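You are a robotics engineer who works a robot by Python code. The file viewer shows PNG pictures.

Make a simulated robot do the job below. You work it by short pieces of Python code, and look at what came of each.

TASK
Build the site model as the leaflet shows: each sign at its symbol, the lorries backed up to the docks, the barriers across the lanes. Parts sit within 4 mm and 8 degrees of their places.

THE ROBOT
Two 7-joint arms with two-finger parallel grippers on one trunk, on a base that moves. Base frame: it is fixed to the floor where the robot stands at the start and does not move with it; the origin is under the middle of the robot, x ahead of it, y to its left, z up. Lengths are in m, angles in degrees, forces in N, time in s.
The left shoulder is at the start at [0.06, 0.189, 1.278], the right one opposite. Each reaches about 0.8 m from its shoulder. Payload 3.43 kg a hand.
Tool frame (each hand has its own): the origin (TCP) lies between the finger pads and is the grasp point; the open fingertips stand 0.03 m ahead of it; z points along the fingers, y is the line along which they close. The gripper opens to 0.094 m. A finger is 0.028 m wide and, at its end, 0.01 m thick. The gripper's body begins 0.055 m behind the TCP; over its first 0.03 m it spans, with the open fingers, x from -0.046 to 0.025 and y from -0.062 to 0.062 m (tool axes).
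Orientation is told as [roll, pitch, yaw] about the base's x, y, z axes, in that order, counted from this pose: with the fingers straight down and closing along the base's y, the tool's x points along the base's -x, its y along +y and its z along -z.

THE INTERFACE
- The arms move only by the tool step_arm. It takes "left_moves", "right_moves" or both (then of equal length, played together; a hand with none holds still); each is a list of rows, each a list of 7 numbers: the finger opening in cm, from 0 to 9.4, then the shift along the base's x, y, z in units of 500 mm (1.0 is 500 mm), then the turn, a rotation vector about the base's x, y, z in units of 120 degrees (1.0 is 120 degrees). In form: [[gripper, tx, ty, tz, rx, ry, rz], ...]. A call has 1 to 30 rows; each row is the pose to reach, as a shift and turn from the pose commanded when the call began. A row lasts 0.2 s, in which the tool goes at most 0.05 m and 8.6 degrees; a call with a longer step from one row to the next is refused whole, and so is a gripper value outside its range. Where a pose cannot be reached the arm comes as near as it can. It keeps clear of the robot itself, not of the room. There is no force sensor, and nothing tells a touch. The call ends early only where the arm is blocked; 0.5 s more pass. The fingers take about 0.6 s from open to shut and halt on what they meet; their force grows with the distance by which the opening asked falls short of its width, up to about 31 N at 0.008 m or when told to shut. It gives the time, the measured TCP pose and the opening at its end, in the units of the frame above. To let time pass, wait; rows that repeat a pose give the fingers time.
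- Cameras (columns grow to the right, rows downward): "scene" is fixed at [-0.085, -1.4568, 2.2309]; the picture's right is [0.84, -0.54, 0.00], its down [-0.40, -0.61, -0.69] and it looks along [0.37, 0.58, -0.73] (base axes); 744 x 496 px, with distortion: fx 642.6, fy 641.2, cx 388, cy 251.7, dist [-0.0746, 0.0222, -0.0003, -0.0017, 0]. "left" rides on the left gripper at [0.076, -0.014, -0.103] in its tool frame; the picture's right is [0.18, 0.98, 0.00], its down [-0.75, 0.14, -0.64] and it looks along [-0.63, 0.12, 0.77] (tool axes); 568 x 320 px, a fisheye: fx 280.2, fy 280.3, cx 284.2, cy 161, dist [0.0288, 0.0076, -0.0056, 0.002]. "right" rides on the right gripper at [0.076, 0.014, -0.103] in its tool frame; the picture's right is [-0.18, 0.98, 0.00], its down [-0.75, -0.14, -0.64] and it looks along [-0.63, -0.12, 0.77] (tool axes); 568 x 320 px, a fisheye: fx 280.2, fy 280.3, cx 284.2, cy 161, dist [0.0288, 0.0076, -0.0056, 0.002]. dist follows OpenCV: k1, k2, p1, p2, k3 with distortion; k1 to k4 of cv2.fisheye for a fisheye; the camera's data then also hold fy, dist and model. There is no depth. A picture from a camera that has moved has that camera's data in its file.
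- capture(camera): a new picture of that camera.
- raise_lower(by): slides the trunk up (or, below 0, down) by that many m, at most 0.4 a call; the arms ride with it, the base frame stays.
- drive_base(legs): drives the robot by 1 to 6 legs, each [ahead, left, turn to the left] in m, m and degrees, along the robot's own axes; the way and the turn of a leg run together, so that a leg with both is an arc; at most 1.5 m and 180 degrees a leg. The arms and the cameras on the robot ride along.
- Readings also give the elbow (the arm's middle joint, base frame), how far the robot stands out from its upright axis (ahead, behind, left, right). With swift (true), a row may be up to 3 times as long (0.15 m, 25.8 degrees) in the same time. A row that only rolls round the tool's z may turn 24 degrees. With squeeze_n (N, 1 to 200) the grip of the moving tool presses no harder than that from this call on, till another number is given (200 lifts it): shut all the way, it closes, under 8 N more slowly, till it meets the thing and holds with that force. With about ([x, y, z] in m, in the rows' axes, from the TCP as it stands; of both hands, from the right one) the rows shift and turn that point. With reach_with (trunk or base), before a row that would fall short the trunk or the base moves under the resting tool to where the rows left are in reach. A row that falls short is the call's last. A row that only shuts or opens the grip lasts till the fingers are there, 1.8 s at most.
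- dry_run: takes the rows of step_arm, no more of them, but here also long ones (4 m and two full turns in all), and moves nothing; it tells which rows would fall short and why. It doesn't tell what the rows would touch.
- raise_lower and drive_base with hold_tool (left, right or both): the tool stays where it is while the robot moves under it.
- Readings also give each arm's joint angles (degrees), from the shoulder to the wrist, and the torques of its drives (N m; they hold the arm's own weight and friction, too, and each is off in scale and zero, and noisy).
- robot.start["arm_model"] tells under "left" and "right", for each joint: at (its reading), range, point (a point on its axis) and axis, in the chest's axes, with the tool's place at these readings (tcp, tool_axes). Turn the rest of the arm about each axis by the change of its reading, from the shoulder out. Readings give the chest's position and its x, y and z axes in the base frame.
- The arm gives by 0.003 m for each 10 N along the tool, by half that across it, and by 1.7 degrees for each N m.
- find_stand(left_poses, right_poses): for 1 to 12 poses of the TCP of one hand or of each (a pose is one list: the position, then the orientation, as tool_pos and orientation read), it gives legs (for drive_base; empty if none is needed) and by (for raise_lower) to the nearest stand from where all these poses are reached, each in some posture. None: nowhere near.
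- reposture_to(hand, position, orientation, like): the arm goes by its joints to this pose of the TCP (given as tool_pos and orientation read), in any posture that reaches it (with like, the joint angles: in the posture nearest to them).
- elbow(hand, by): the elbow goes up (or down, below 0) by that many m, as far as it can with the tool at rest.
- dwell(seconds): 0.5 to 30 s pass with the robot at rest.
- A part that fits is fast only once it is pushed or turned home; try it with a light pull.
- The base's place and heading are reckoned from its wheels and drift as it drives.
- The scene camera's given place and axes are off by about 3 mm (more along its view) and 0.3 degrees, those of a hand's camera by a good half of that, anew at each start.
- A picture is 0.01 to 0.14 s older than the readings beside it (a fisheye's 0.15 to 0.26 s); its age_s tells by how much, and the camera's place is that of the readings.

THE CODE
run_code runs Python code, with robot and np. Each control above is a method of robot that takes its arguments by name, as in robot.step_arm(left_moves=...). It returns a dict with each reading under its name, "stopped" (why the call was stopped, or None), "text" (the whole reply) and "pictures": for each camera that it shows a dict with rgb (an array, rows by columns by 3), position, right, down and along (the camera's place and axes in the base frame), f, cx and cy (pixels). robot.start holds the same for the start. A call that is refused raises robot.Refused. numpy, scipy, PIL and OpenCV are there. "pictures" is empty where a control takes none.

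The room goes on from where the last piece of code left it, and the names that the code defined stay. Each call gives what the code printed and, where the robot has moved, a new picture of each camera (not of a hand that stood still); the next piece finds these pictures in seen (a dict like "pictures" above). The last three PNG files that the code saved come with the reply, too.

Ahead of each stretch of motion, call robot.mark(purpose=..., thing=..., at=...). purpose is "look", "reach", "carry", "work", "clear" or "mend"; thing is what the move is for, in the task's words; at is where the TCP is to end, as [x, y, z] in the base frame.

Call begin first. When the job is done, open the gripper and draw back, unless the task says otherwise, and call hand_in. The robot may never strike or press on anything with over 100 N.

Request:
begin()

```text
The code runs in /workdir/runs/start0.
t: 0.0
left_tool_pos: [0.3512, -0.0022, 1.0839]
left_orientation: [0.1, 0.0, 0.1]
left_width: 0.0941
left_joint angles: [-33.2, 22.7, 20.6, 110.5, 0.1, 26.2, 33.2]
left_joint torques: [0.11, -11.1, -8.11, -2.94, 0.15, 0.02, -0.11]
left_elbow: [0.2255, 0.0833, 1.5175]
right_tool_pos: [0.1789, -0.5279, 1.1125]
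right_orientation: [0.1, 0.0, 0.0]
right_width: 0.0937
right_joint angles: [70.7, 16.9, 24.8, 104.6, 0.0, 33.7, -70.7]
right_joint torques: [-0.15, -9.14, -7.12, -3.04, -0.25, 0.11, -0.13]
right_elbow: [0.1158, -0.355, 1.5238]
trunk travel left (down, up): [-0.85, 0.14]
robot x, y, heading: [-0.0003, -0.0014, 0.0]
stands out: [0.404, 0.23, 0.278, 0.589]
chest position: [-0.0, -0.0033, 1.279]
chest axes: [[1.0, 0.0, -0.0007], [0.0, 1.0, 0.0015], [0.0007, -0.0015, 1.0]]
at 0 s; pictures: scene, right, left
```

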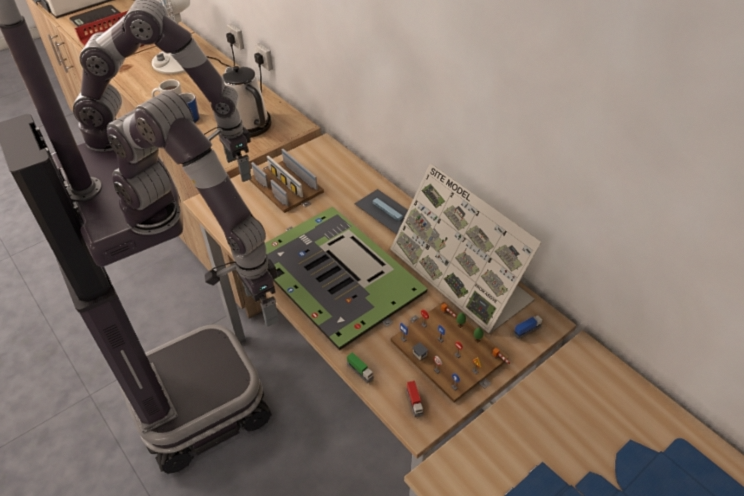

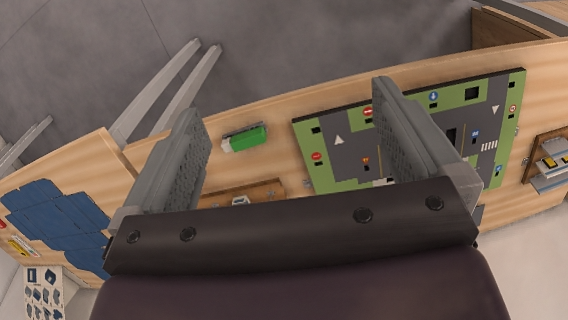

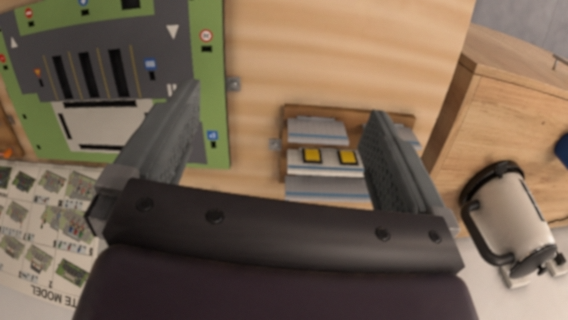

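```python
import cv2, json
from PIL import Image
print(robot.start.keys())
for k,v in robot.start.items():
    if k not in('pictures','text'): print(k,v)
P=robot.start['pictures']
for k,v in P.items():
    print(k,{a:(b if a!='rgb' else b.shape) for a,b in v.items()})
def crop(img,box,s,name):
    x0,y0,x1,y1=box
    im=cv2.resize(img[y0:y1,x0:x1],None,fx=s,fy=s,interpolation=cv2.INTER_CUBIC)
    Image.fromarray(im).save(name)
crop(P['scene']['rgb'],(380,155,550,340),6,'a.png')
crop(P['scene']['rgb'],(240,140,440,360),5,'b.png')
crop(P['scene']['rgb'],(330,280,560,430),6,'c.png')
```

```text
dict_keys(['stopped', 'text', 't', 'left_tool_pos', 'left_orientation', 'left_width', 'left_joint angles', 'left_joint torques', 'left_elbow', 'right_tool_pos', 'right_orientation', 'right_width', 'right_joint angles', 'right_joint torques', 'right_elbow', 'trunk travel left (down, up)', 'robot x, y, heading', 'stands out', 'chest position', 'chest axes', 'pictures', 'arm_model'])
stopped None
t 0.0
left_tool_pos [0.3512, -0.0022, 1.0839]
left_orientation [0.1, 0.0, 0.1]
left_width 0.0941
left_joint angles [-33.2, 22.7, 20.6, 110.5, 0.1, 26.2, 33.2]
left_joint torques [0.11, -11.1, -8.11, -2.94, 0.15, 0.02, -0.11]
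left_elbow [0.2255, 0.0833, 1.5175]
right_tool_pos [0.1789, -0.5279, 1.1125]
right_orientation [0.1, 0.0, 0.0]
right_width 0.0937
right_joint angles [70.7, 16.9, 24.8, 104.6, 0.0, 33.7, -70.7]
right_joint torques [-0.15, -9.14, -7.12, -3.04, -0.25, 0.11, -0.13]
right_elbow [0.1158, -0.355, 1.5238]
trunk travel left (down, up) [-0.85, 0.14]
robot x, y, heading [-0.0003, -0.0014, 0.0]
stands out [0.404, 0.23, 0.278, 0.589]
chest position [-0.0, -0.0033, 1.279]
chest axes [[1.0, 0.0, -0.0007], [0.0, 1.0, 0.0015], [0.0007, -0.0015, 1.0]]
arm_model {'left': {'at': [-33.21, 22.65, 20.61, 110.51, 0.05, 26.21, 33.16], 'range': [[-129.0, 129.0], [-18.0, 155.0], [-26.0, 95.0], [2.0, 147.0], [-164.0, 164.0], [-115.0, 55.0], [-172.0, 172.0]], 'point': [[0.0591, 0.1906, -0.0998], [0.0591, 0.1908, 0.0002], [0.1101, 0.1575, 0.1468], [0.2222, 0.0842, 0.2388], [0.2803, 0.0462, 0.1766], [0.3484, 0.0014, 0.0117], [0.3485, 0.0012, -0.0583]], 'axis': [[-0.0007, 0.0015, 1.0], [0.5478, 0.8366, -0.0009], [0.5478, 0.8366, -0.0009], [0.5478, 0.8366, -0.0009], [-0.3705, 0.2435, 0.8963], [0.5471, 0.8371, -0.0013], [-0.0008, 0.0021, 1.0]], 'slides': [False, False, False, False, False, False, False], 'tcp': [0.3486, 0.0009, -0.1933], 'tool_axes': [[-1.0, 0.0, -0.0008], [0.0, 1.0, -0.0021], [0.0008, -0.0021, -1.0]]}, 'right': {'at': [70.74, 16.92, 24.81, 104.58, -0.03, 33.66, -70.72], 'range': [[-129.0, 129.0], [-18.0, 155.0], [-26.0, 95.0], [2.0, 147.0], [-164.0, 164.0], [-115.0, 55.0], [-172.0, 172.0]], 'point': [[0.0591, -0.187, -0.0993], [0.0591, -0.1869, 0.0007], [0.0742, -0.2302, 0.1527], [0.1175, -0.3543, 0.2483], [0.1429, -0.4269, 0.1957], [0.1767, -0.5235, 0.0428], [0.1767, -0.5236, -0.0272]], 'axis': [[0.0007, -0.0015, -1.0], [0.944, 0.3298, 0.0002], [0.944, 0.3298, 0.0002], [0.944, 0.3298,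 0.0002], [0.1836, -0.525, -0.8311], [0.9439, 0.3302, -0.0001], [0.0007, -0.0022, -1.0]], 'slides': [False, False, False, False, False, False, False], 'tcp': [0.1768, -0.5239, -0.1622], 'tool_axes': [[-1.0, -0.0001, -0.0007], [-0.0001, 1.0, -0.0022], [0.0007, -0.0022, -1.0]]}}
scene {'position': array([-0.085 , -1.4568,  2.2309]), 'right': array([ 0.839 , -0.5441,  0.    ]), 'down': array([-0.3957, -0.6101, -0.6864]), 'along': array([ 0.3735,  0.5759, -0.7272]), 'f': 642.6, 'cx': 388.0, 'cy': 251.7, 'fy': 641.2, 'dist': array([-0.0746,  0.0222, -0.0003, -0.0017,  0.    ]), 'model': 'radial', 'age_s': 0.11, 'rgb': (496, 744, 3)}
right {'position': array([ 0.1019, -0.5126,  1.2171]), 'right': array([1.846e-01, 9.828e-01, 2.000e-04]), 'down': array([ 0.7551, -0.142 ,  0.64  ]), 'along': array([ 0.629 , -0.1179, -0.7684]), 'f': 280.2, 'cx': 284.2, 'cy': 161.0, 'fy': 280.3, 'dist': array([ 0.0288,  0.0076, -0.0056,  0.002 ]), 'model': 'fisheye', 'age_s': 0.214, 'rgb': (320, 568, 3)}
left {'position': array([ 0.2743, -0.0161,  1.1866]), 'right': array([-0.1848,  0.9828,  0.0015]), 'down': array([0.7534, 0.1407, 0.6423]), 'along': array([ 0.631 ,  0.1197, -0.7665]), 'f': 280.2, 'cx': 284.2, 'cy': 161.0, 'fy': 280.3, 'dist': array([ 0.0288,  0.0076, -0.0056,  0.002 ]), 'model': 'fisheye', 'age_s': 0.225, 'rgb': (320, 568, 3)}
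at 0 s; pictures: a.png, b.png, c.png
```

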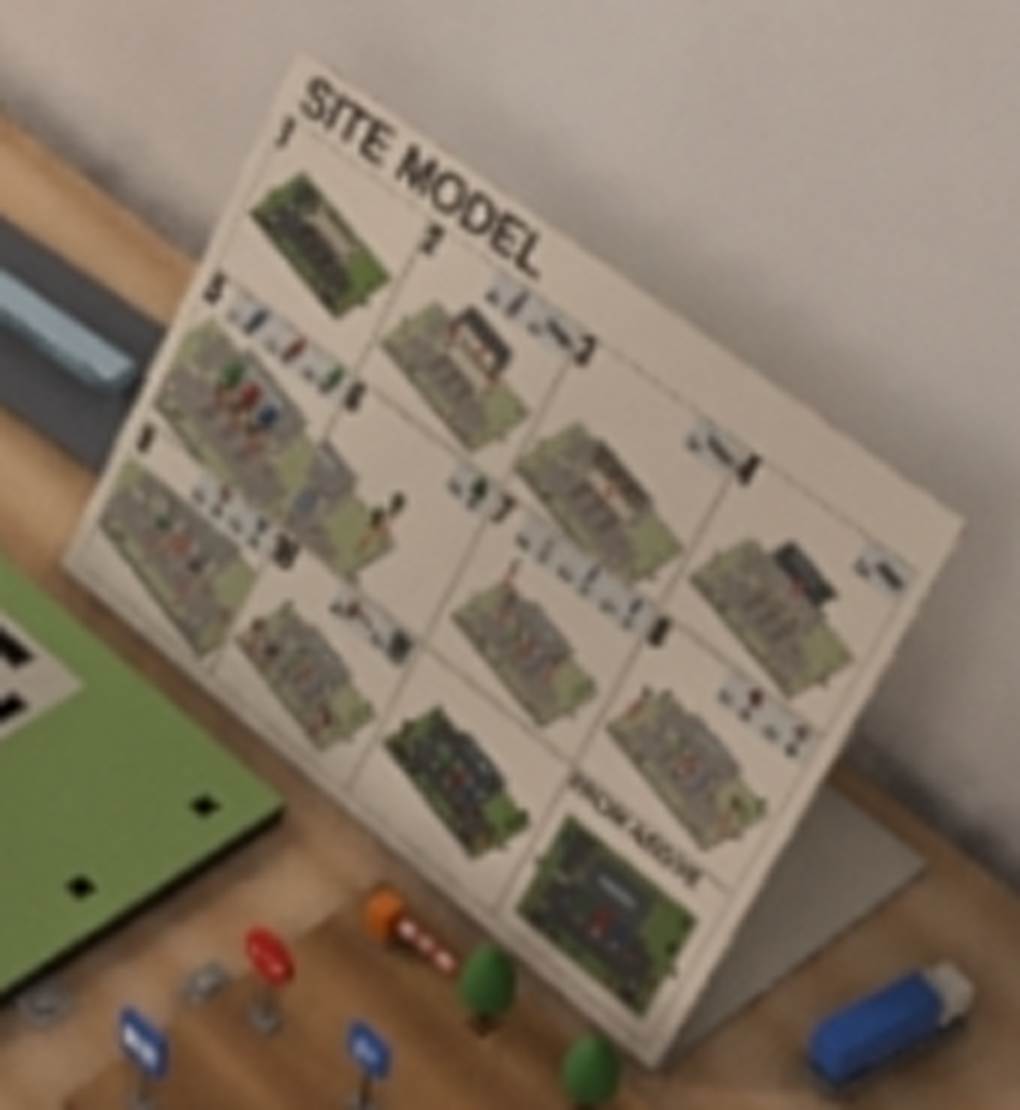

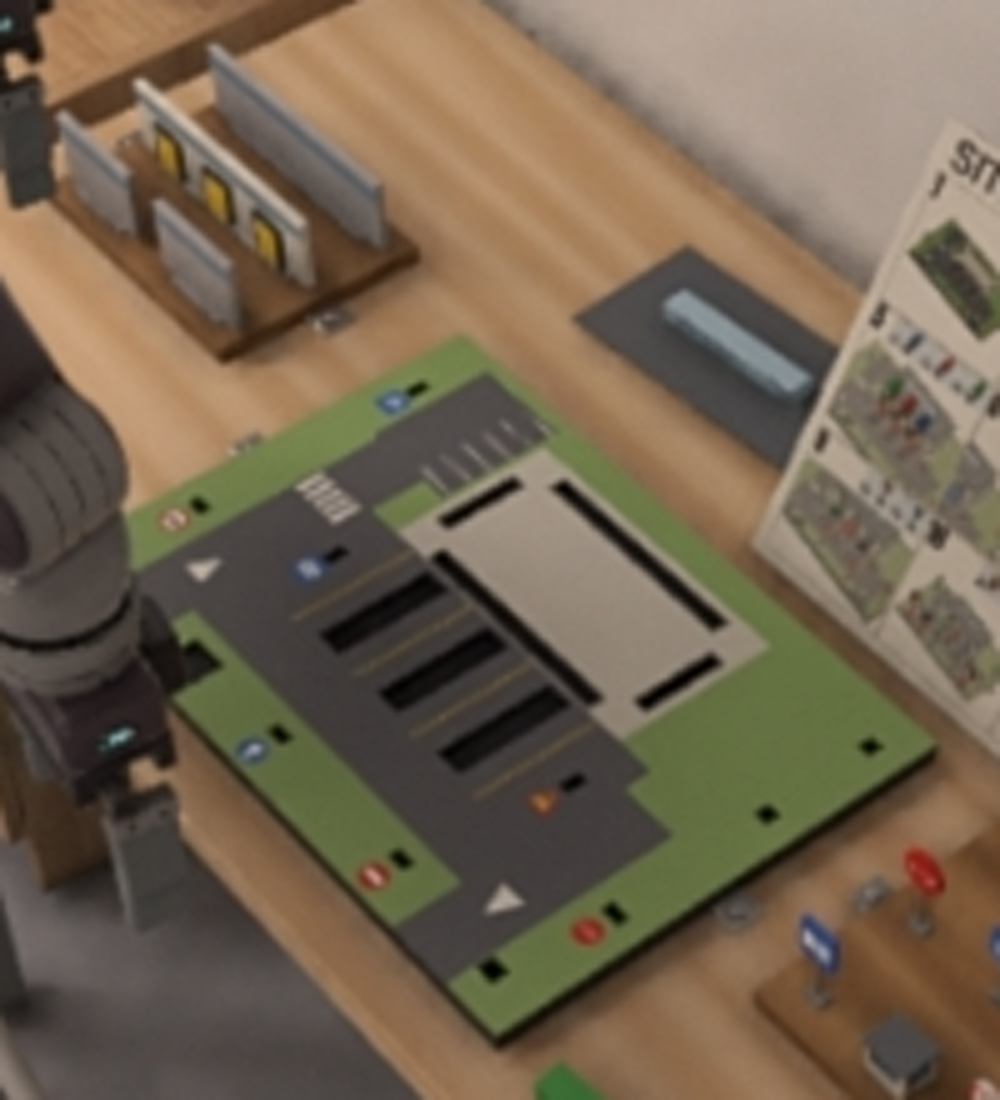

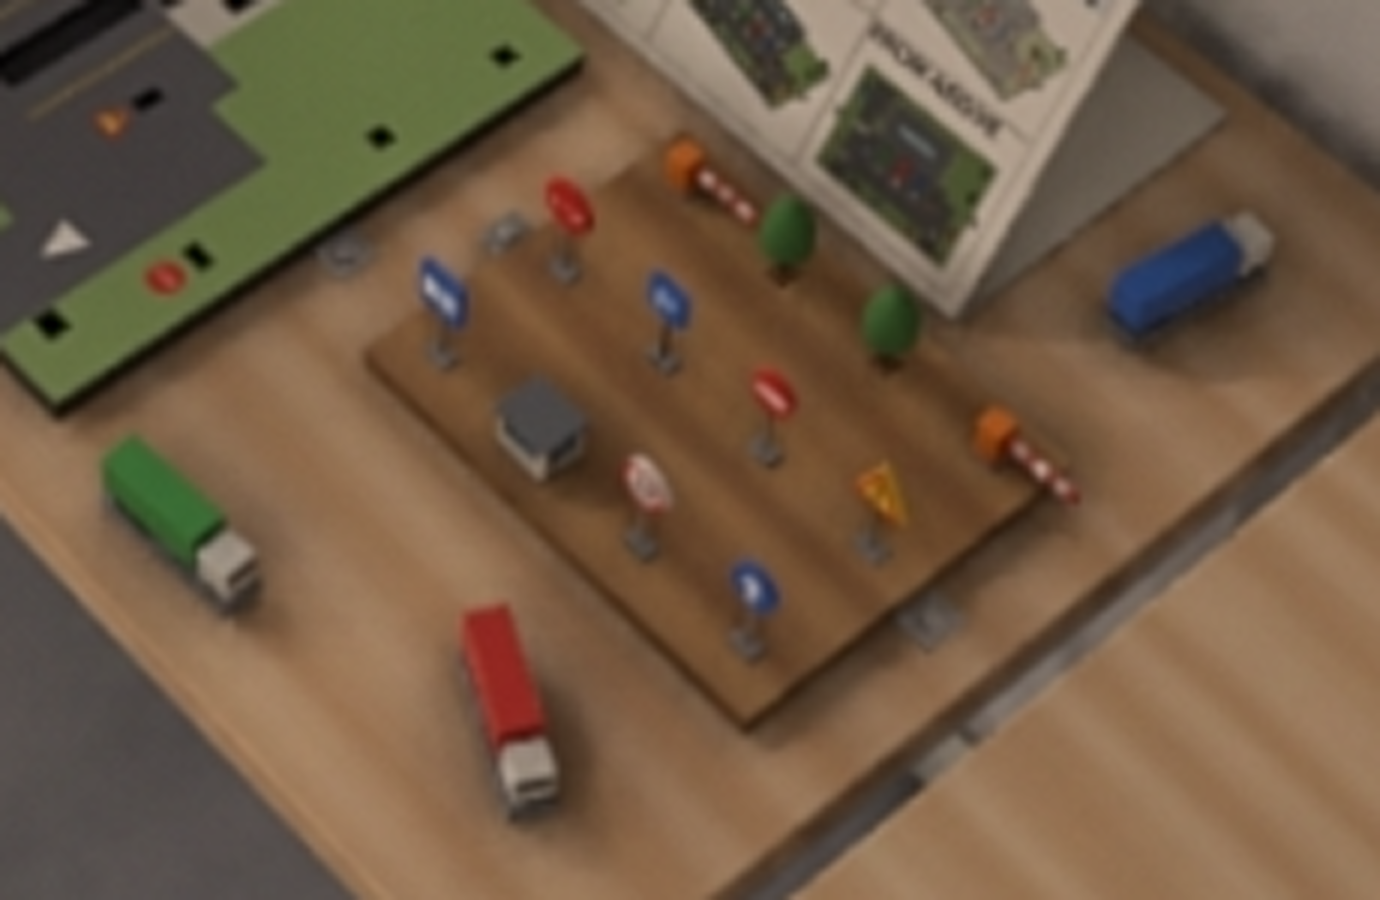

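```python
from scipy.spatial.transform import Rotation as Rot
from scipy.optimize import least_squares
def Kmat(c): return np.array([[c['f'],0,c['cx']],[0,c['fy'],c['cy']],[0,0,1.]])
def Rc(c):
    M=np.array([c['right'],c['down'],c['along']],float)
    U,_,Vt=np.linalg.svd(M); return U@Vt
def proj(c,pts):
    pts=np.atleast_2d(np.array(pts,float))
    pc=(pts-c['position'])@Rc(c).T
    d=c['dist']
    if c['model']=='fisheye':
        r=np.hypot(pc[:,0],pc[:,1]); th=np.arctan2(r,pc[:,2])
        td=th*(1+d[0]*th**2+d[1]*th**4+d[2]*th**6+d[3]*th**8)
        s=td/np.maximum(r,1e-12)
        x,y=pc[:,0]*s,pc[:,1]*s
    else:
        a,b=pc[:,0]/pc[:,2],pc[:,1]/pc[:,2]; r2=a*a+b*b
        k=1+d[0]*r2+d[1]*r2**2+d[4]*r2**3
        x=a*k+2*d[2]*a*b+d[3]*(r2+2*a*a); y=b*k+d[2]*(r2+2*b*b)+2*d[3]*a*b
    return np.c_[c['f']*x+c['cx'],c['fy']*y+c['cy']]
def ray(c,uv):
    uv=np.atleast_2d(np.array(uv,float)); d=c['dist']
    if c['model']=='fisheye':
        x=(uv[:,0]-c['cx'])/c['f']; y=(uv[:,1]-c['cy'])/c['fy']; td=np.hypot(x,y); th=td.copy()
        for _ in range(20):
            th=td/(1+d[0]*th**2+d[1]*th**4+d[2]*th**6+d[3]*th**8)
        s=np.sin(th)/np.maximum(td,1e-12)
        v=np.c_[x*s,y*s,np.cos(th)]
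    else:
        u=cv2.undistortPoints(uv.reshape(-1,1,2),Kmat(c),np.array(d)).reshape(-1,2)
        v=np.c_[u,np.ones(len(u))]; v/=np.linalg.norm(v,axis=1)[:,None]
    return v@Rc(c)
def onz(c,uv,z):
    r=ray(c,uv); t=(z-c['position'][2])/r[:,2]
    return c['position']+r*t[:,None]
def tri(obs):
    A=np.zeros((3,3));b=np.zeros(3)
    for c,uv in obs:
        r=ray(c,uv)[0]; M=np.eye(3)-np.outer(r,r); A+=M;b+=M@c['position']
    p=np.linalg.solve(A,b)
    return p,[np.round(proj(c,p)[0]-np.array(uv),1) for c,uv in obs]
np.set_printoptions(precision=4,suppress=True,linewidth=150)
def zoom(c,box,s,name,step=10,grid=True):
    img=c['rgb'] if isinstance(c,dict) else c
    x0,y0,x1,y1=box
    im=cv2.resize(np.ascontiguousarray(img[y0:y1,x0:x1]),None,fx=s,fy=s,interpolation=cv2.INTER_CUBIC)
    if grid:
        for x in range((x0//step+1)*step,x1,step):
            X=int((x-x0+0.5)*s); cv2.line(im,(X,0),(X,8),(255,255,0),1); cv2.putText(im,str(x),(X-12,20),0,0.38,(255,255,0),1)
        for y in range((y0//step+1)*step,y1,step):
            Y=int((y-y0+0.5)*s); cv2.line(im,(0,Y),(8,Y),(255,255,0),1); cv2.putText(im,str(y),(10,Y+4),0,0.38,(255,255,0),1)
    Image.fromarray(im).save(name)
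zoom(P['left'],(0,0,568,320),2.5,'a.png',50)
zoom(P['right'],(0,0,568,320),2.5,'b.png',50)
zoom(P['scene'],(150,100,620,496),3,'c.png',50)
```

```text
at 0 s; pictures: a.png, b.png, c.png
```

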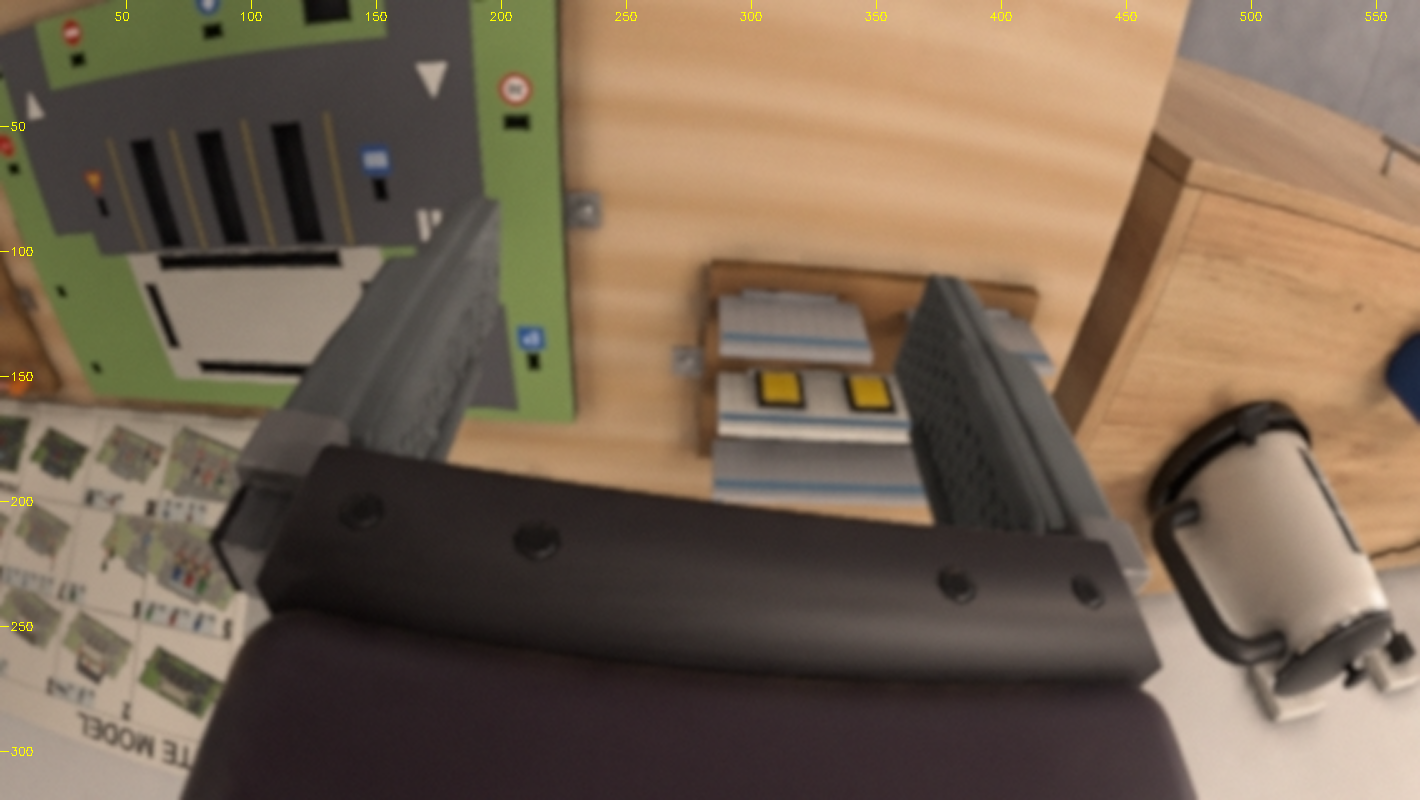

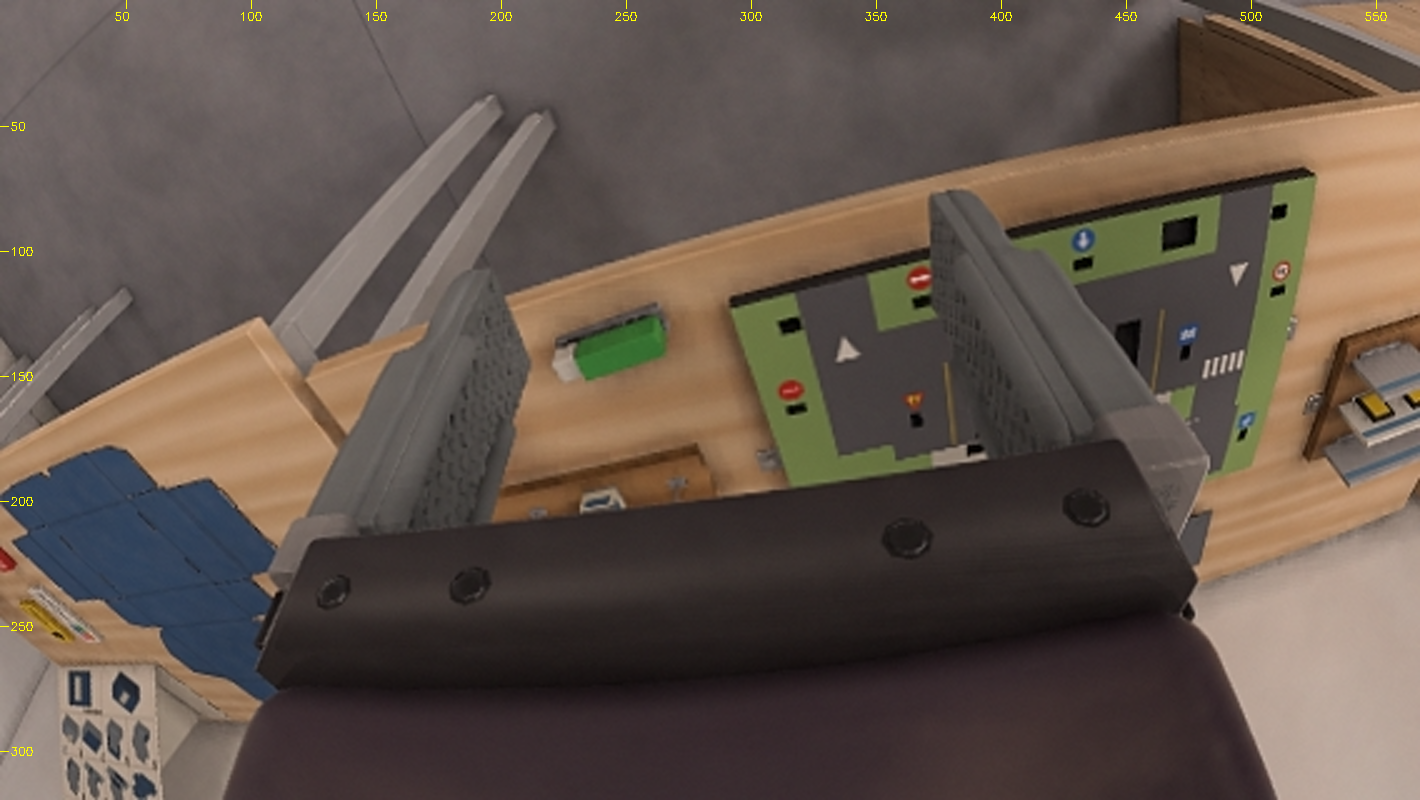

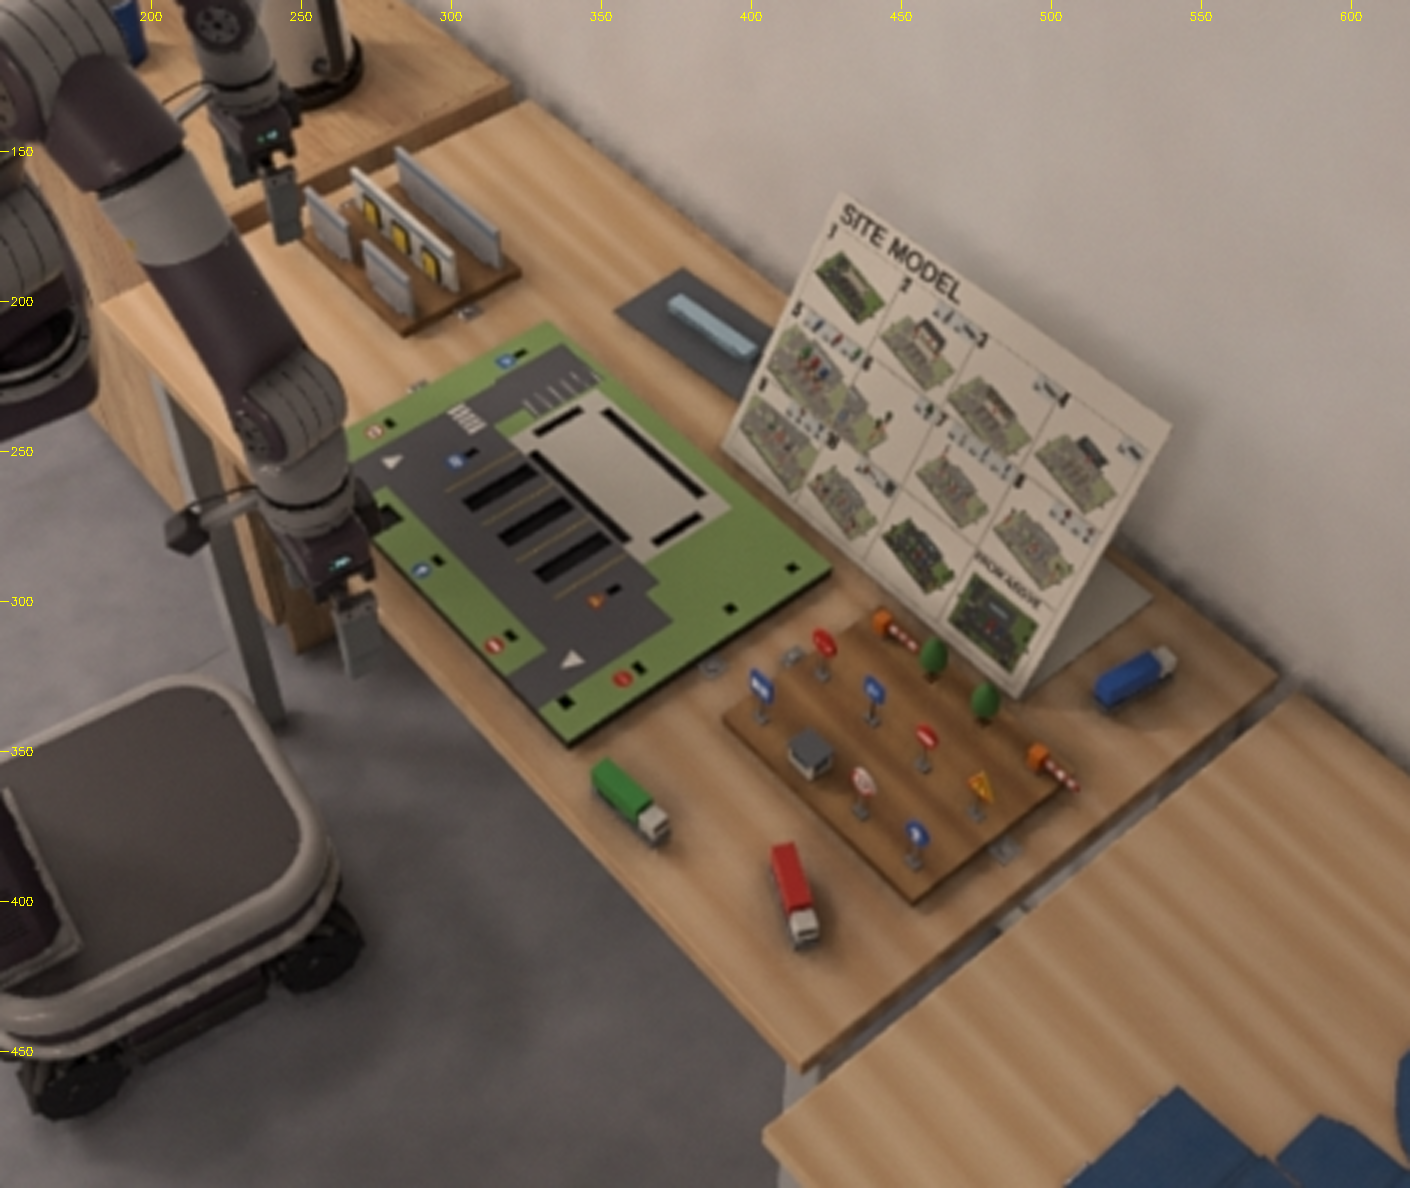

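```python
S0,L0,R0=P['scene'],P['left'],P['right']
def zs(x,y,box=(150,100),s=3): return (box[0]+(x+0.5)/s-0.5, box[1]+(y+0.5)/s-0.5)
def zh(x,y): return zs(x,y,(0,0),2.5)
print(tri([(S0,zs(374,432)),(L0,zh(515,89)),(R0,zh(1281,271))]))
print(tri([(S0,zs(623,679)),(R0,zh(791,390))]))
print(tri([(S0,zs(597,601)),(L0,zh(93,180)),(R0,zh(915,401))]))
print(tri([(S0,zs(507,361)),(L0,zh(531,338)),(R0,zh(1246,421))]))
print(tri([(S0,zs(457,461)),(L0,zh(375,160)),(R0,zh(1188,333))]))
print(tri([(S0,zs(495,646)),(L0,zh(71,32)),(R0,zh(919,278))]))
def ortho(c,z,xr,yr,res=0.001,name=None,step=0.05):
    # top view: up = +x, left = +y
    xs=np.arange(xr[1],xr[0],-res); ys=np.arange(yr[1],yr[0],-res)
    X,Y=np.meshgrid(xs,ys,indexing='ij')
    uv=proj(c,np.c_[X.ravel(),Y.ravel(),np.full(X.size,z)]).astype(np.float32)
    im=cv2.remap(c['rgb'],uv[:,0].reshape(X.shape),uv[:,1].reshape(X.shape),cv2.INTER_CUBIC)
    if name:
        im2=im.copy()
        for x in np.arange(np.ceil(xr[0]/step)*step,xr[1],step):
            r=int(round((xr[1]-x)/res)); cv2.line(im2,(0,r),(10,r),(255,255,0),1); cv2.putText(im2,'%.3f'%x,(12,r+4),0,0.4,(255,255,0),1)
        for y in np.arange(np.ceil(yr[0]/step)*step,yr[1],step):
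            r=int(round((yr[1]-y)/res)); cv2.line(im2,(r,0),(r,10),(255,255,0),1); cv2.putText(im2,'%.3f'%y,(r-20,22),0,0.4,(255,255,0),1)
        Image.fromarray(im2).save(name)
    return im
```

```text
(array([ 0.3793, -0.1039,  0.8092]), [array([ 1.7, -2.7]), array([-0. , -4.1]), array([-1.5, -1.9])])
(array([ 0.4264, -0.5169,  0.8106]), [array([ 0.7, -2. ]), array([-1.9, -2.6])])
(array([ 0.457, -0.423,  0.81 ]), [array([ 1.5, -2.8]), array([ 0. , -2.7]), array([-1.7, -1.8])])
(array([ 0.5431, -0.0869,  0.8117]), [array([ 1.1, -2.6]), array([-1. , -3.3]), array([-0.7, -1.4])])
(array([ 0.4304, -0.1877,  0.8096]), [array([ 1.3, -2.5]), array([ 0. , -3.7]), array([-1.5, -1.2])])
(array([ 0.3498, -0.4184,  0.8083]), [array([ 1.7, -2.3]), array([ 0.4, -2.9]), array([-1.8, -1.6])])
at 0 s; pictures: none, as the robot has not moved
```

```python
ortho(S0,0.81,(0.2,0.95),(-1.0,0.3),0.001,'a.png');
print(onz(S0,[zs(722,448),zs(1018,695)],0.80))
print(robot.start['text'] if 'text' in robot.start else '')
help(robot.step_arm)
print([a for a in dir(robot) if not a.startswith('_')])
```

```text
[[ 0.6622 -0.3179  0.8   ]
 [ 0.7188 -0.728   0.8   ]]
t: 0.0
left_tool_pos: [0.3512, -0.0022, 1.0839]
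left_orientation: [0.1, 0.0, 0.1]
left_width: 0.0941
left_joint angles: [-33.2, 22.7, 20.6, 110.5, 0.1, 26.2, 33.2]
left_joint torques: [0.11, -11.1, -8.11, -2.94, 0.15, 0.02, -0.11]
left_elbow: [0.2255, 0.0833, 1.5175]
right_tool_pos: [0.1789, -0.5279, 1.1125]
right_orientation: [0.1, 0.0, 0.0]
right_width: 0.0937
right_joint angles: [70.7, 16.9, 24.8, 104.6, 0.0, 33.7, -70.7]
right_joint torques: [-0.15, -9.14, -7.12, -3.04, -0.25, 0.11, -0.13]
right_elbow: [0.1158, -0.355, 1.5238]
trunk travel left (down, up): [-0.85, 0.14]
robot x, y, heading: [-0.0003, -0.0014, 0.0]
stands out: [0.404, 0.23, 0.278, 0.589]
chest position: [-0.0, -0.0033, 1.279]
chest axes: [[1.0, 0.0, -0.0007], [0.0, 1.0, 0.0015], [0.0007, -0.0015, 1.0]]
Help on function call in module __main__:

call(**given)

['Refused', 'start']
at 0 s; pictures: a.png
```

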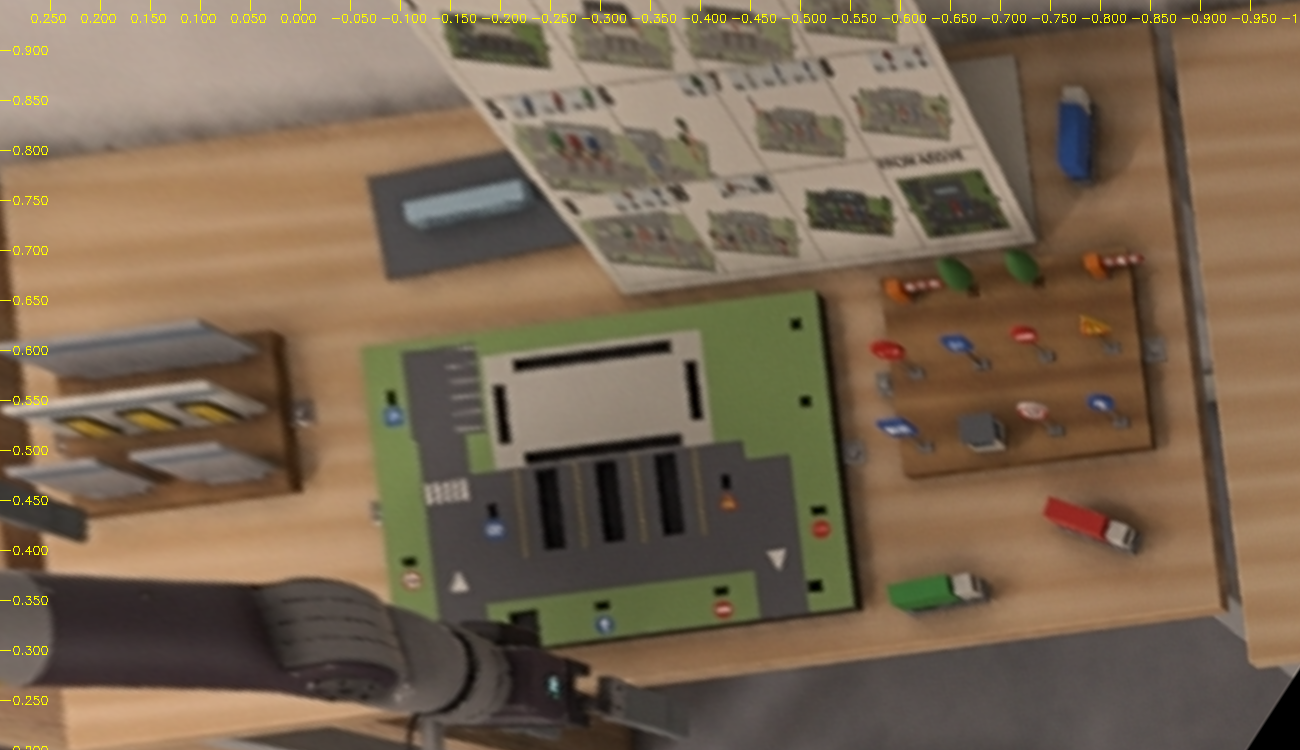

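```python
zoom(S0,(0,0,330,496),3,'a.png',50)
for z in (0.2,0.25,0.3): print(z,onz(S0,[(215,326),(262,390),(145,355),(150,445)],z))
print('wheel',onz(S0,[(256,425),(176,468)],0.0))
print('leg',onz(S0,[(240,341),(255,315)],0.0))
print('legs from right cam',onz(R0,[zh(490,97),zh(543,113)],0.0))
print('table corners',onz(S0,[zs(100,305),zs(803,1060),zs(1278,677),zs(532,100)],0.80))
# leaflet: top corners
bl,br=onz(S0,[zs(722,448),zs(1018,695)],0.803)
d=(br-bl)/np.linalg.norm(br-bl); print(d,np.linalg.norm(br-bl))
for b,uv in ((bl,zs(840,191)),(br,zs(1172,427))):
    r=ray(S0,uv)[0]; t=((b-S0['position'])@d)/(r@d); print(S0['position']+t*r)
```

```text
0.2 [[ 0.1676  0.1837  0.2   ]
 [ 0.1985 -0.1801  0.2   ]
 [-0.1129  0.1997  0.2   ]
 [-0.2212 -0.1709  0.2   ]]
0.25 [[ 0.1614  0.1433  0.25  ]
 [ 0.1916 -0.2115  0.25  ]
 [-0.1122  0.1589  0.25  ]
 [-0.2178 -0.2026  0.25  ]]
0.3 [[ 0.1551  0.1029  0.3   ]
 [ 0.1846 -0.243   0.3   ]
 [-0.1115  0.1182  0.3   ]
 [-0.2145 -0.2342  0.3   ]]
wheel [[ 0.1398 -0.1825  0.    ]
 [-0.1841 -0.1842  0.    ]]
leg [[0.2513 0.2134 0.    ]
 [0.3643 0.3062 0.    ]]
legs from right cam [[ 0.3312 -0.9547  0.    ]
 [ 0.3849 -0.8691  0.    ]]
table corners [[ 0.203   0.2417  0.8   ]
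 [ 0.3499 -0.9148  0.8   ]
 [ 0.9347 -0.845   0.8   ]
 [ 0.7909  0.3108  0.8   ]]
[ 0.1368 -0.9906  0.    ] 0.41308846904917257
[ 0.8088 -0.2998  1.0597]
[ 0.8665 -0.7089  1.0539]
at 0 s; pictures: a.png
```

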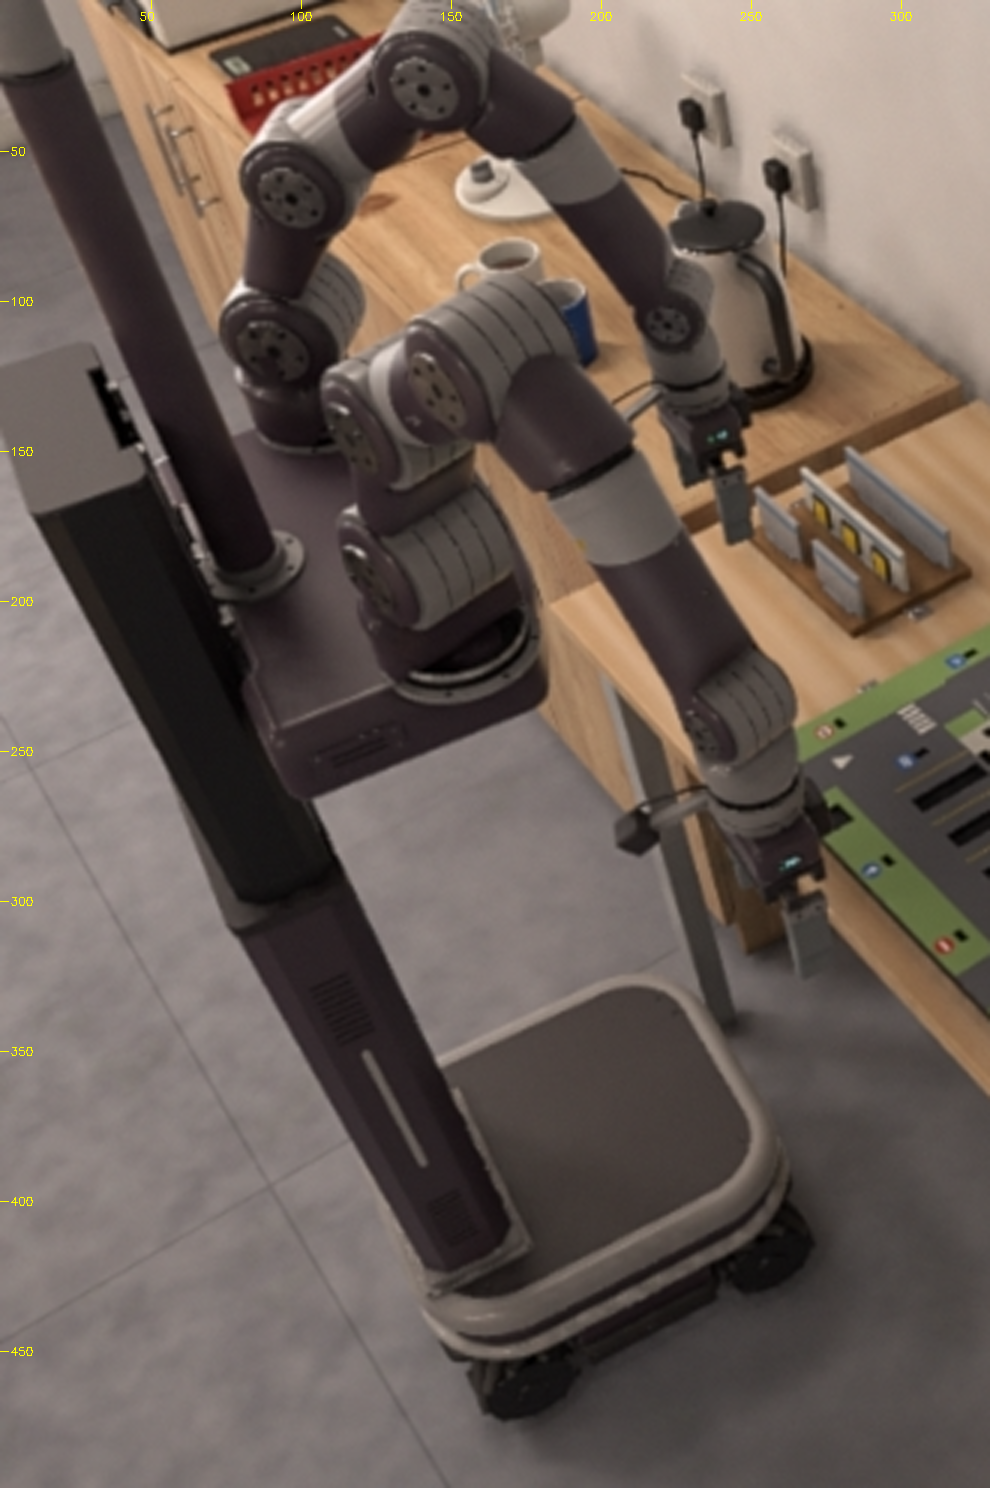

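```python
RD=np.diag([-1.,1,-1])
def o2R(o): return Rot.from_euler('xyz',o,degrees=True).as_matrix()@RD
def R2o(R): return Rot.from_matrix(R@RD).as_euler('xyz',degrees=True)
def ori(yaw,pitch=0,roll=0): return o2R([roll,pitch,yaw])
AM=robot.start['arm_model']
def fk(hand,q,full=False):
    m=AM[hand]; R=np.eye(3); t=np.zeros(3); pts=[]
    for i in range(7):
        a=np.array(m['axis'][i]); a/=np.linalg.norm(a); p=np.array(m['point'][i])
        pts.append(R@p+t)
        Ri=Rot.from_rotvec(a*np.radians(q[i]-m['at'][i])).as_matrix()
        t=R@(p-Ri@p)+t; R=R@Ri
    P_=R@np.array(m['tcp'])+t; Rt=R@np.array(m['tool_axes']).T
    return (P_,Rt,np.array(pts)) if full else (P_,Rt)
def ik(hand,p,R,stand,zc,q0=None):
    Rb=Rot.from_euler('z',stand[2],degrees=True).as_matrix()
    pc=Rb.T@(np.array(p)-np.array([stand[0],stand[1],zc])); Rc_=Rb.T@R
    m=AM[hand]; lo,hi=np.array(m['range']).T
    sh=np.array(m['point'][1]); az=np.degrees(np.arctan2(pc[1]-sh[1],pc[0]-sh[0])); sg=1 if hand=='left' else -1
    if q0 is None:
        q0=np.array(m['at'],float); q0[0]=sg*az; yw=R2o(Rc_)[2]
        q0[6]=((yw-az+180)%360-180)*(1 if hand=='left' else -1)
    q0=np.clip(q0,lo+1,hi-1)
    def f(q):
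        a,b=fk(hand,q); return np.r_[(a-pc)*1000,np.degrees(Rot.from_matrix(b@Rc_.T).as_rotvec())*3,(q-q0)*0.001]
    r=least_squares(f,q0,bounds=(lo,hi)); return np.round(r.x),round(float(np.linalg.norm(r.fun[:6])),1)
A=(0.20,-0.31,7.3)
for nm,h,p,R in [('back wall','left',(0.59,0.13,0.88),ori(-83)),('short l','left',(0.46,0.18,0.88),ori(-83)),('short r','left',(0.475,0.07,0.88),ori(-83)),
  ('roof','left',(0.74,-0.17,0.84),ori(-83)),('roof dst','left',(0.55,-0.297,0.9),ori(-83)),('slot r','left',(0.56,-0.393,0.88),ori(7)),('slot l','left',(0.535,-0.2,0.88),ori(7)),('slot f','left',(0.503,-0.303,0.88),ori(-83)),
  ('leaf','right',(0.69,-0.535,1.0),ori(7,-35)),('blue','right',(0.81,-0.78,0.84),ori(0,-15)),('green','right',(0.35,-0.645,0.84),ori(-83)),('red','right',(0.42,-0.8,0.84),ori(-108)),
  ('dock3','right',(0.457,-0.37,0.84),ori(187,-15)),('dock3b','right',(0.457,-0.37,0.84),ori(7)),('P','right',(0.55,-0.09,0.87),ori(7))]:
    print(nm,ik(h,p,R,A,1.279),ik(h,p,R,A,1.2))
print(robot.find_stand(left_poses=[[0.59,0.13,0.88,0,0,-83],[0.46,0.18,0.88,0,0,-83],[0.74,-0.17,0.84,0,0,-83],[0.56,-0.393,0.88,0,0,7],[0.503,-0.303,0.88,0,0,-83]],right_poses=[[0.69,-0.535,1.0,0,-35,7]])['text'])
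```

```text
back wall (array([  27.,   66.,   18.,   77.,   -0.,   20., -117.]), 0.0) (array([  27.,   53.,   18.,   85.,   -0.,   24., -117.]), 0.0)
short l (array([  45.,   58.,   26.,   88.,   -1.,    8., -135.]), 0.0) (array([  45.,   44.,   25.,   97.,   -0.,   14., -135.]), 0.0)
short r (array([  30.,   51.,   34.,   98.,    2.,   -3., -122.]), 0.0) (array([  30.,   36.,   33.,  108.,   -2.,    3., -118.]), 0.0)
roof (array([-14.,  90.,   3.,  49.,  -0.,  38., -77.]), 0.0) (array([-14.,  74.,   7.,  61.,  -0.,  38., -77.]), 0.0)
roof dst (array([-37.,  54.,  27.,  91.,  -0.,   9., -53.]), 0.0) (array([-37.,  40.,  25., 100.,  -0.,  15., -53.]), 0.0)
slot r (array([-48.,  66.,  18.,  77.,  -0.,  20.,  48.]), 0.0) (array([-48.,  52.,  18.,  85.,  -0.,  24.,  48.]), 0.0)
slot l (array([-23.,  52.,  33.,  97.,   2.,  -2.,  21.]), 0.0) (array([-23.,  37.,  32., 107.,  -1.,   5.,  24.]), 0.0)
slot f (array([-43.,  58.,  23., 100.,   4.,  -0., -52.]), 0.0) (array([-43.,  39.,  30., 104.,  -0.,   7., -47.]), 0.0)
leaf (array([ 19.,  30.,  42., 104., -22., -31.,   3.]), 0.0) (array([ 19.,  21.,  30., 116., -29., -23.,  11.]), 0.0)
blue (array([ 39., 114., -12.,  20.,  11.,  44., -38.]), 9.8) (array([ 39.,  90.,  -0.,  37.,  12.,  42., -40.]), 0.0)
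green (array([ 74.,  47.,  62.,  96.,   0., -25.,  16.]), 0.0) (array([ 74.,  27.,  62., 111.,   0., -20.,  16.]), 0.0)
red (array([74., 59., 36., 82., -0.,  3., 42.]), 0.0) (array([74., 44., 37., 92., -0.,  7., 42.]), 0.0)
dock3 (array([ -22.,   29.,   95.,   48.,   14.,   22., -172.]), 0.8) (array([ -21.,   11.,   87.,   73.,   14.,   23., -172.]), 0.0)
dock3b (array([-27.,  49.,  55.,  95.,  -0., -19.,  27.]), 0.0) (array([-27.,  30.,  55., 108.,  -0., -14.,  27.]), 0.0)
P (array([-49.,  74.,  15.,  60.,   0.,  31.,  49.]), 0.0) (array([-49.,  60.,  18.,  69.,   0.,  34.,  49.]), 0.0)
legs: [[0.3, -0.225, 0.0]]
by: 0.0
at 0 s; pictures: scene
```

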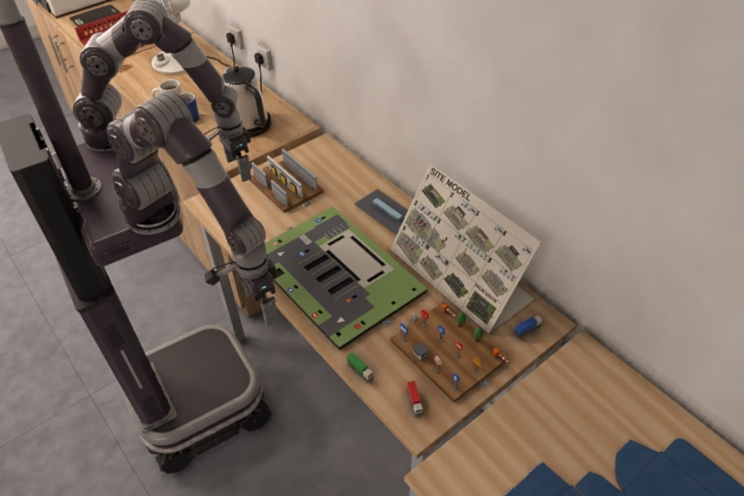

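```python
LOG=[]   # all pictures with readings
STATE={}
def upd(r,reset=False):
    global last
    last=r
    for h in('left','right'):
        if reset or h not in STATE:
            STATE[h]={'p':np.array(r[h+'_tool_pos']),'R':o2R(r[h+'_orientation']),'g':STATE.get(h,{}).get('g',9.4)}
upd(robot.start,True)
EPOCH=0
def snap(cam,tag=''):
    r=robot.capture(camera=cam); c=r['pictures'][cam]; c['tag']=tag; c['cam']=cam; c['epoch']=EPOCH
    c['rd']={k:v for k,v in r.items() if k not in('pictures','text')}
    c['id']=len(LOG); LOG.append(c); return c
for k,c in P.items():
    c['tag']='start';c['cam']=k;c['epoch']=0;c['rd']={k:v for k,v in robot.start.items() if k not in('pictures','text')};c['id']=len(LOG);LOG.append(c)
robot.mark(purpose='reach',thing='site model: stand in front of the base plate',at=[0.548,-0.265,1.084])
r=robot.drive_base(legs=[[0.0,-0.10,0],[0.186,-0.222,7.3]])
print(r['text']); upd(r,True); EPOCH=1
cl=snap('left','A'); cr=snap('right','A')
print(cl['rd'].keys())
```

```text
t: 3.2
left_tool_pos: [0.5477, -0.2762, 1.0835]
left_orientation: [0.2, 0.0, 7.6]
left_width: 0.0941
left_joint angles: [-33.3, 22.7, 20.6, 110.4, 0.0, 26.3, 33.3]
left_joint torques: [0.75, -11.74, -7.94, -2.62, 0.14, -0.05, -0.16]
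left_elbow: [0.4102, -0.2083, 1.5181]
right_tool_pos: [0.448, -0.8202, 1.1132]
right_orientation: [0.3, 0.1, 7.5]
right_width: 0.0937
right_joint angles: [70.7, 17.1, 24.8, 104.4, -0.1, 33.8, -70.7]
right_joint torques: [-0.59, -9.5, -6.86, -3.09, -0.33, 0.07, -0.11]
right_elbow: [0.363, -0.6593, 1.5246]
trunk travel left (down, up): [-0.85, 0.14]
robot x, y, heading: [0.2018, -0.3172, 7.4]
stands out: [0.406, 0.262, 0.277, 0.591]
chest position: [0.2025, -0.3229, 1.2778]
chest axes: [[0.9911, 0.133, -0.0016], [-0.133, 0.9911, 0.0026], [0.0019, -0.0024, 1.0]]
dict_keys(['stopped', 'taken'])
at 3 s; pictures: scene, right, left
```

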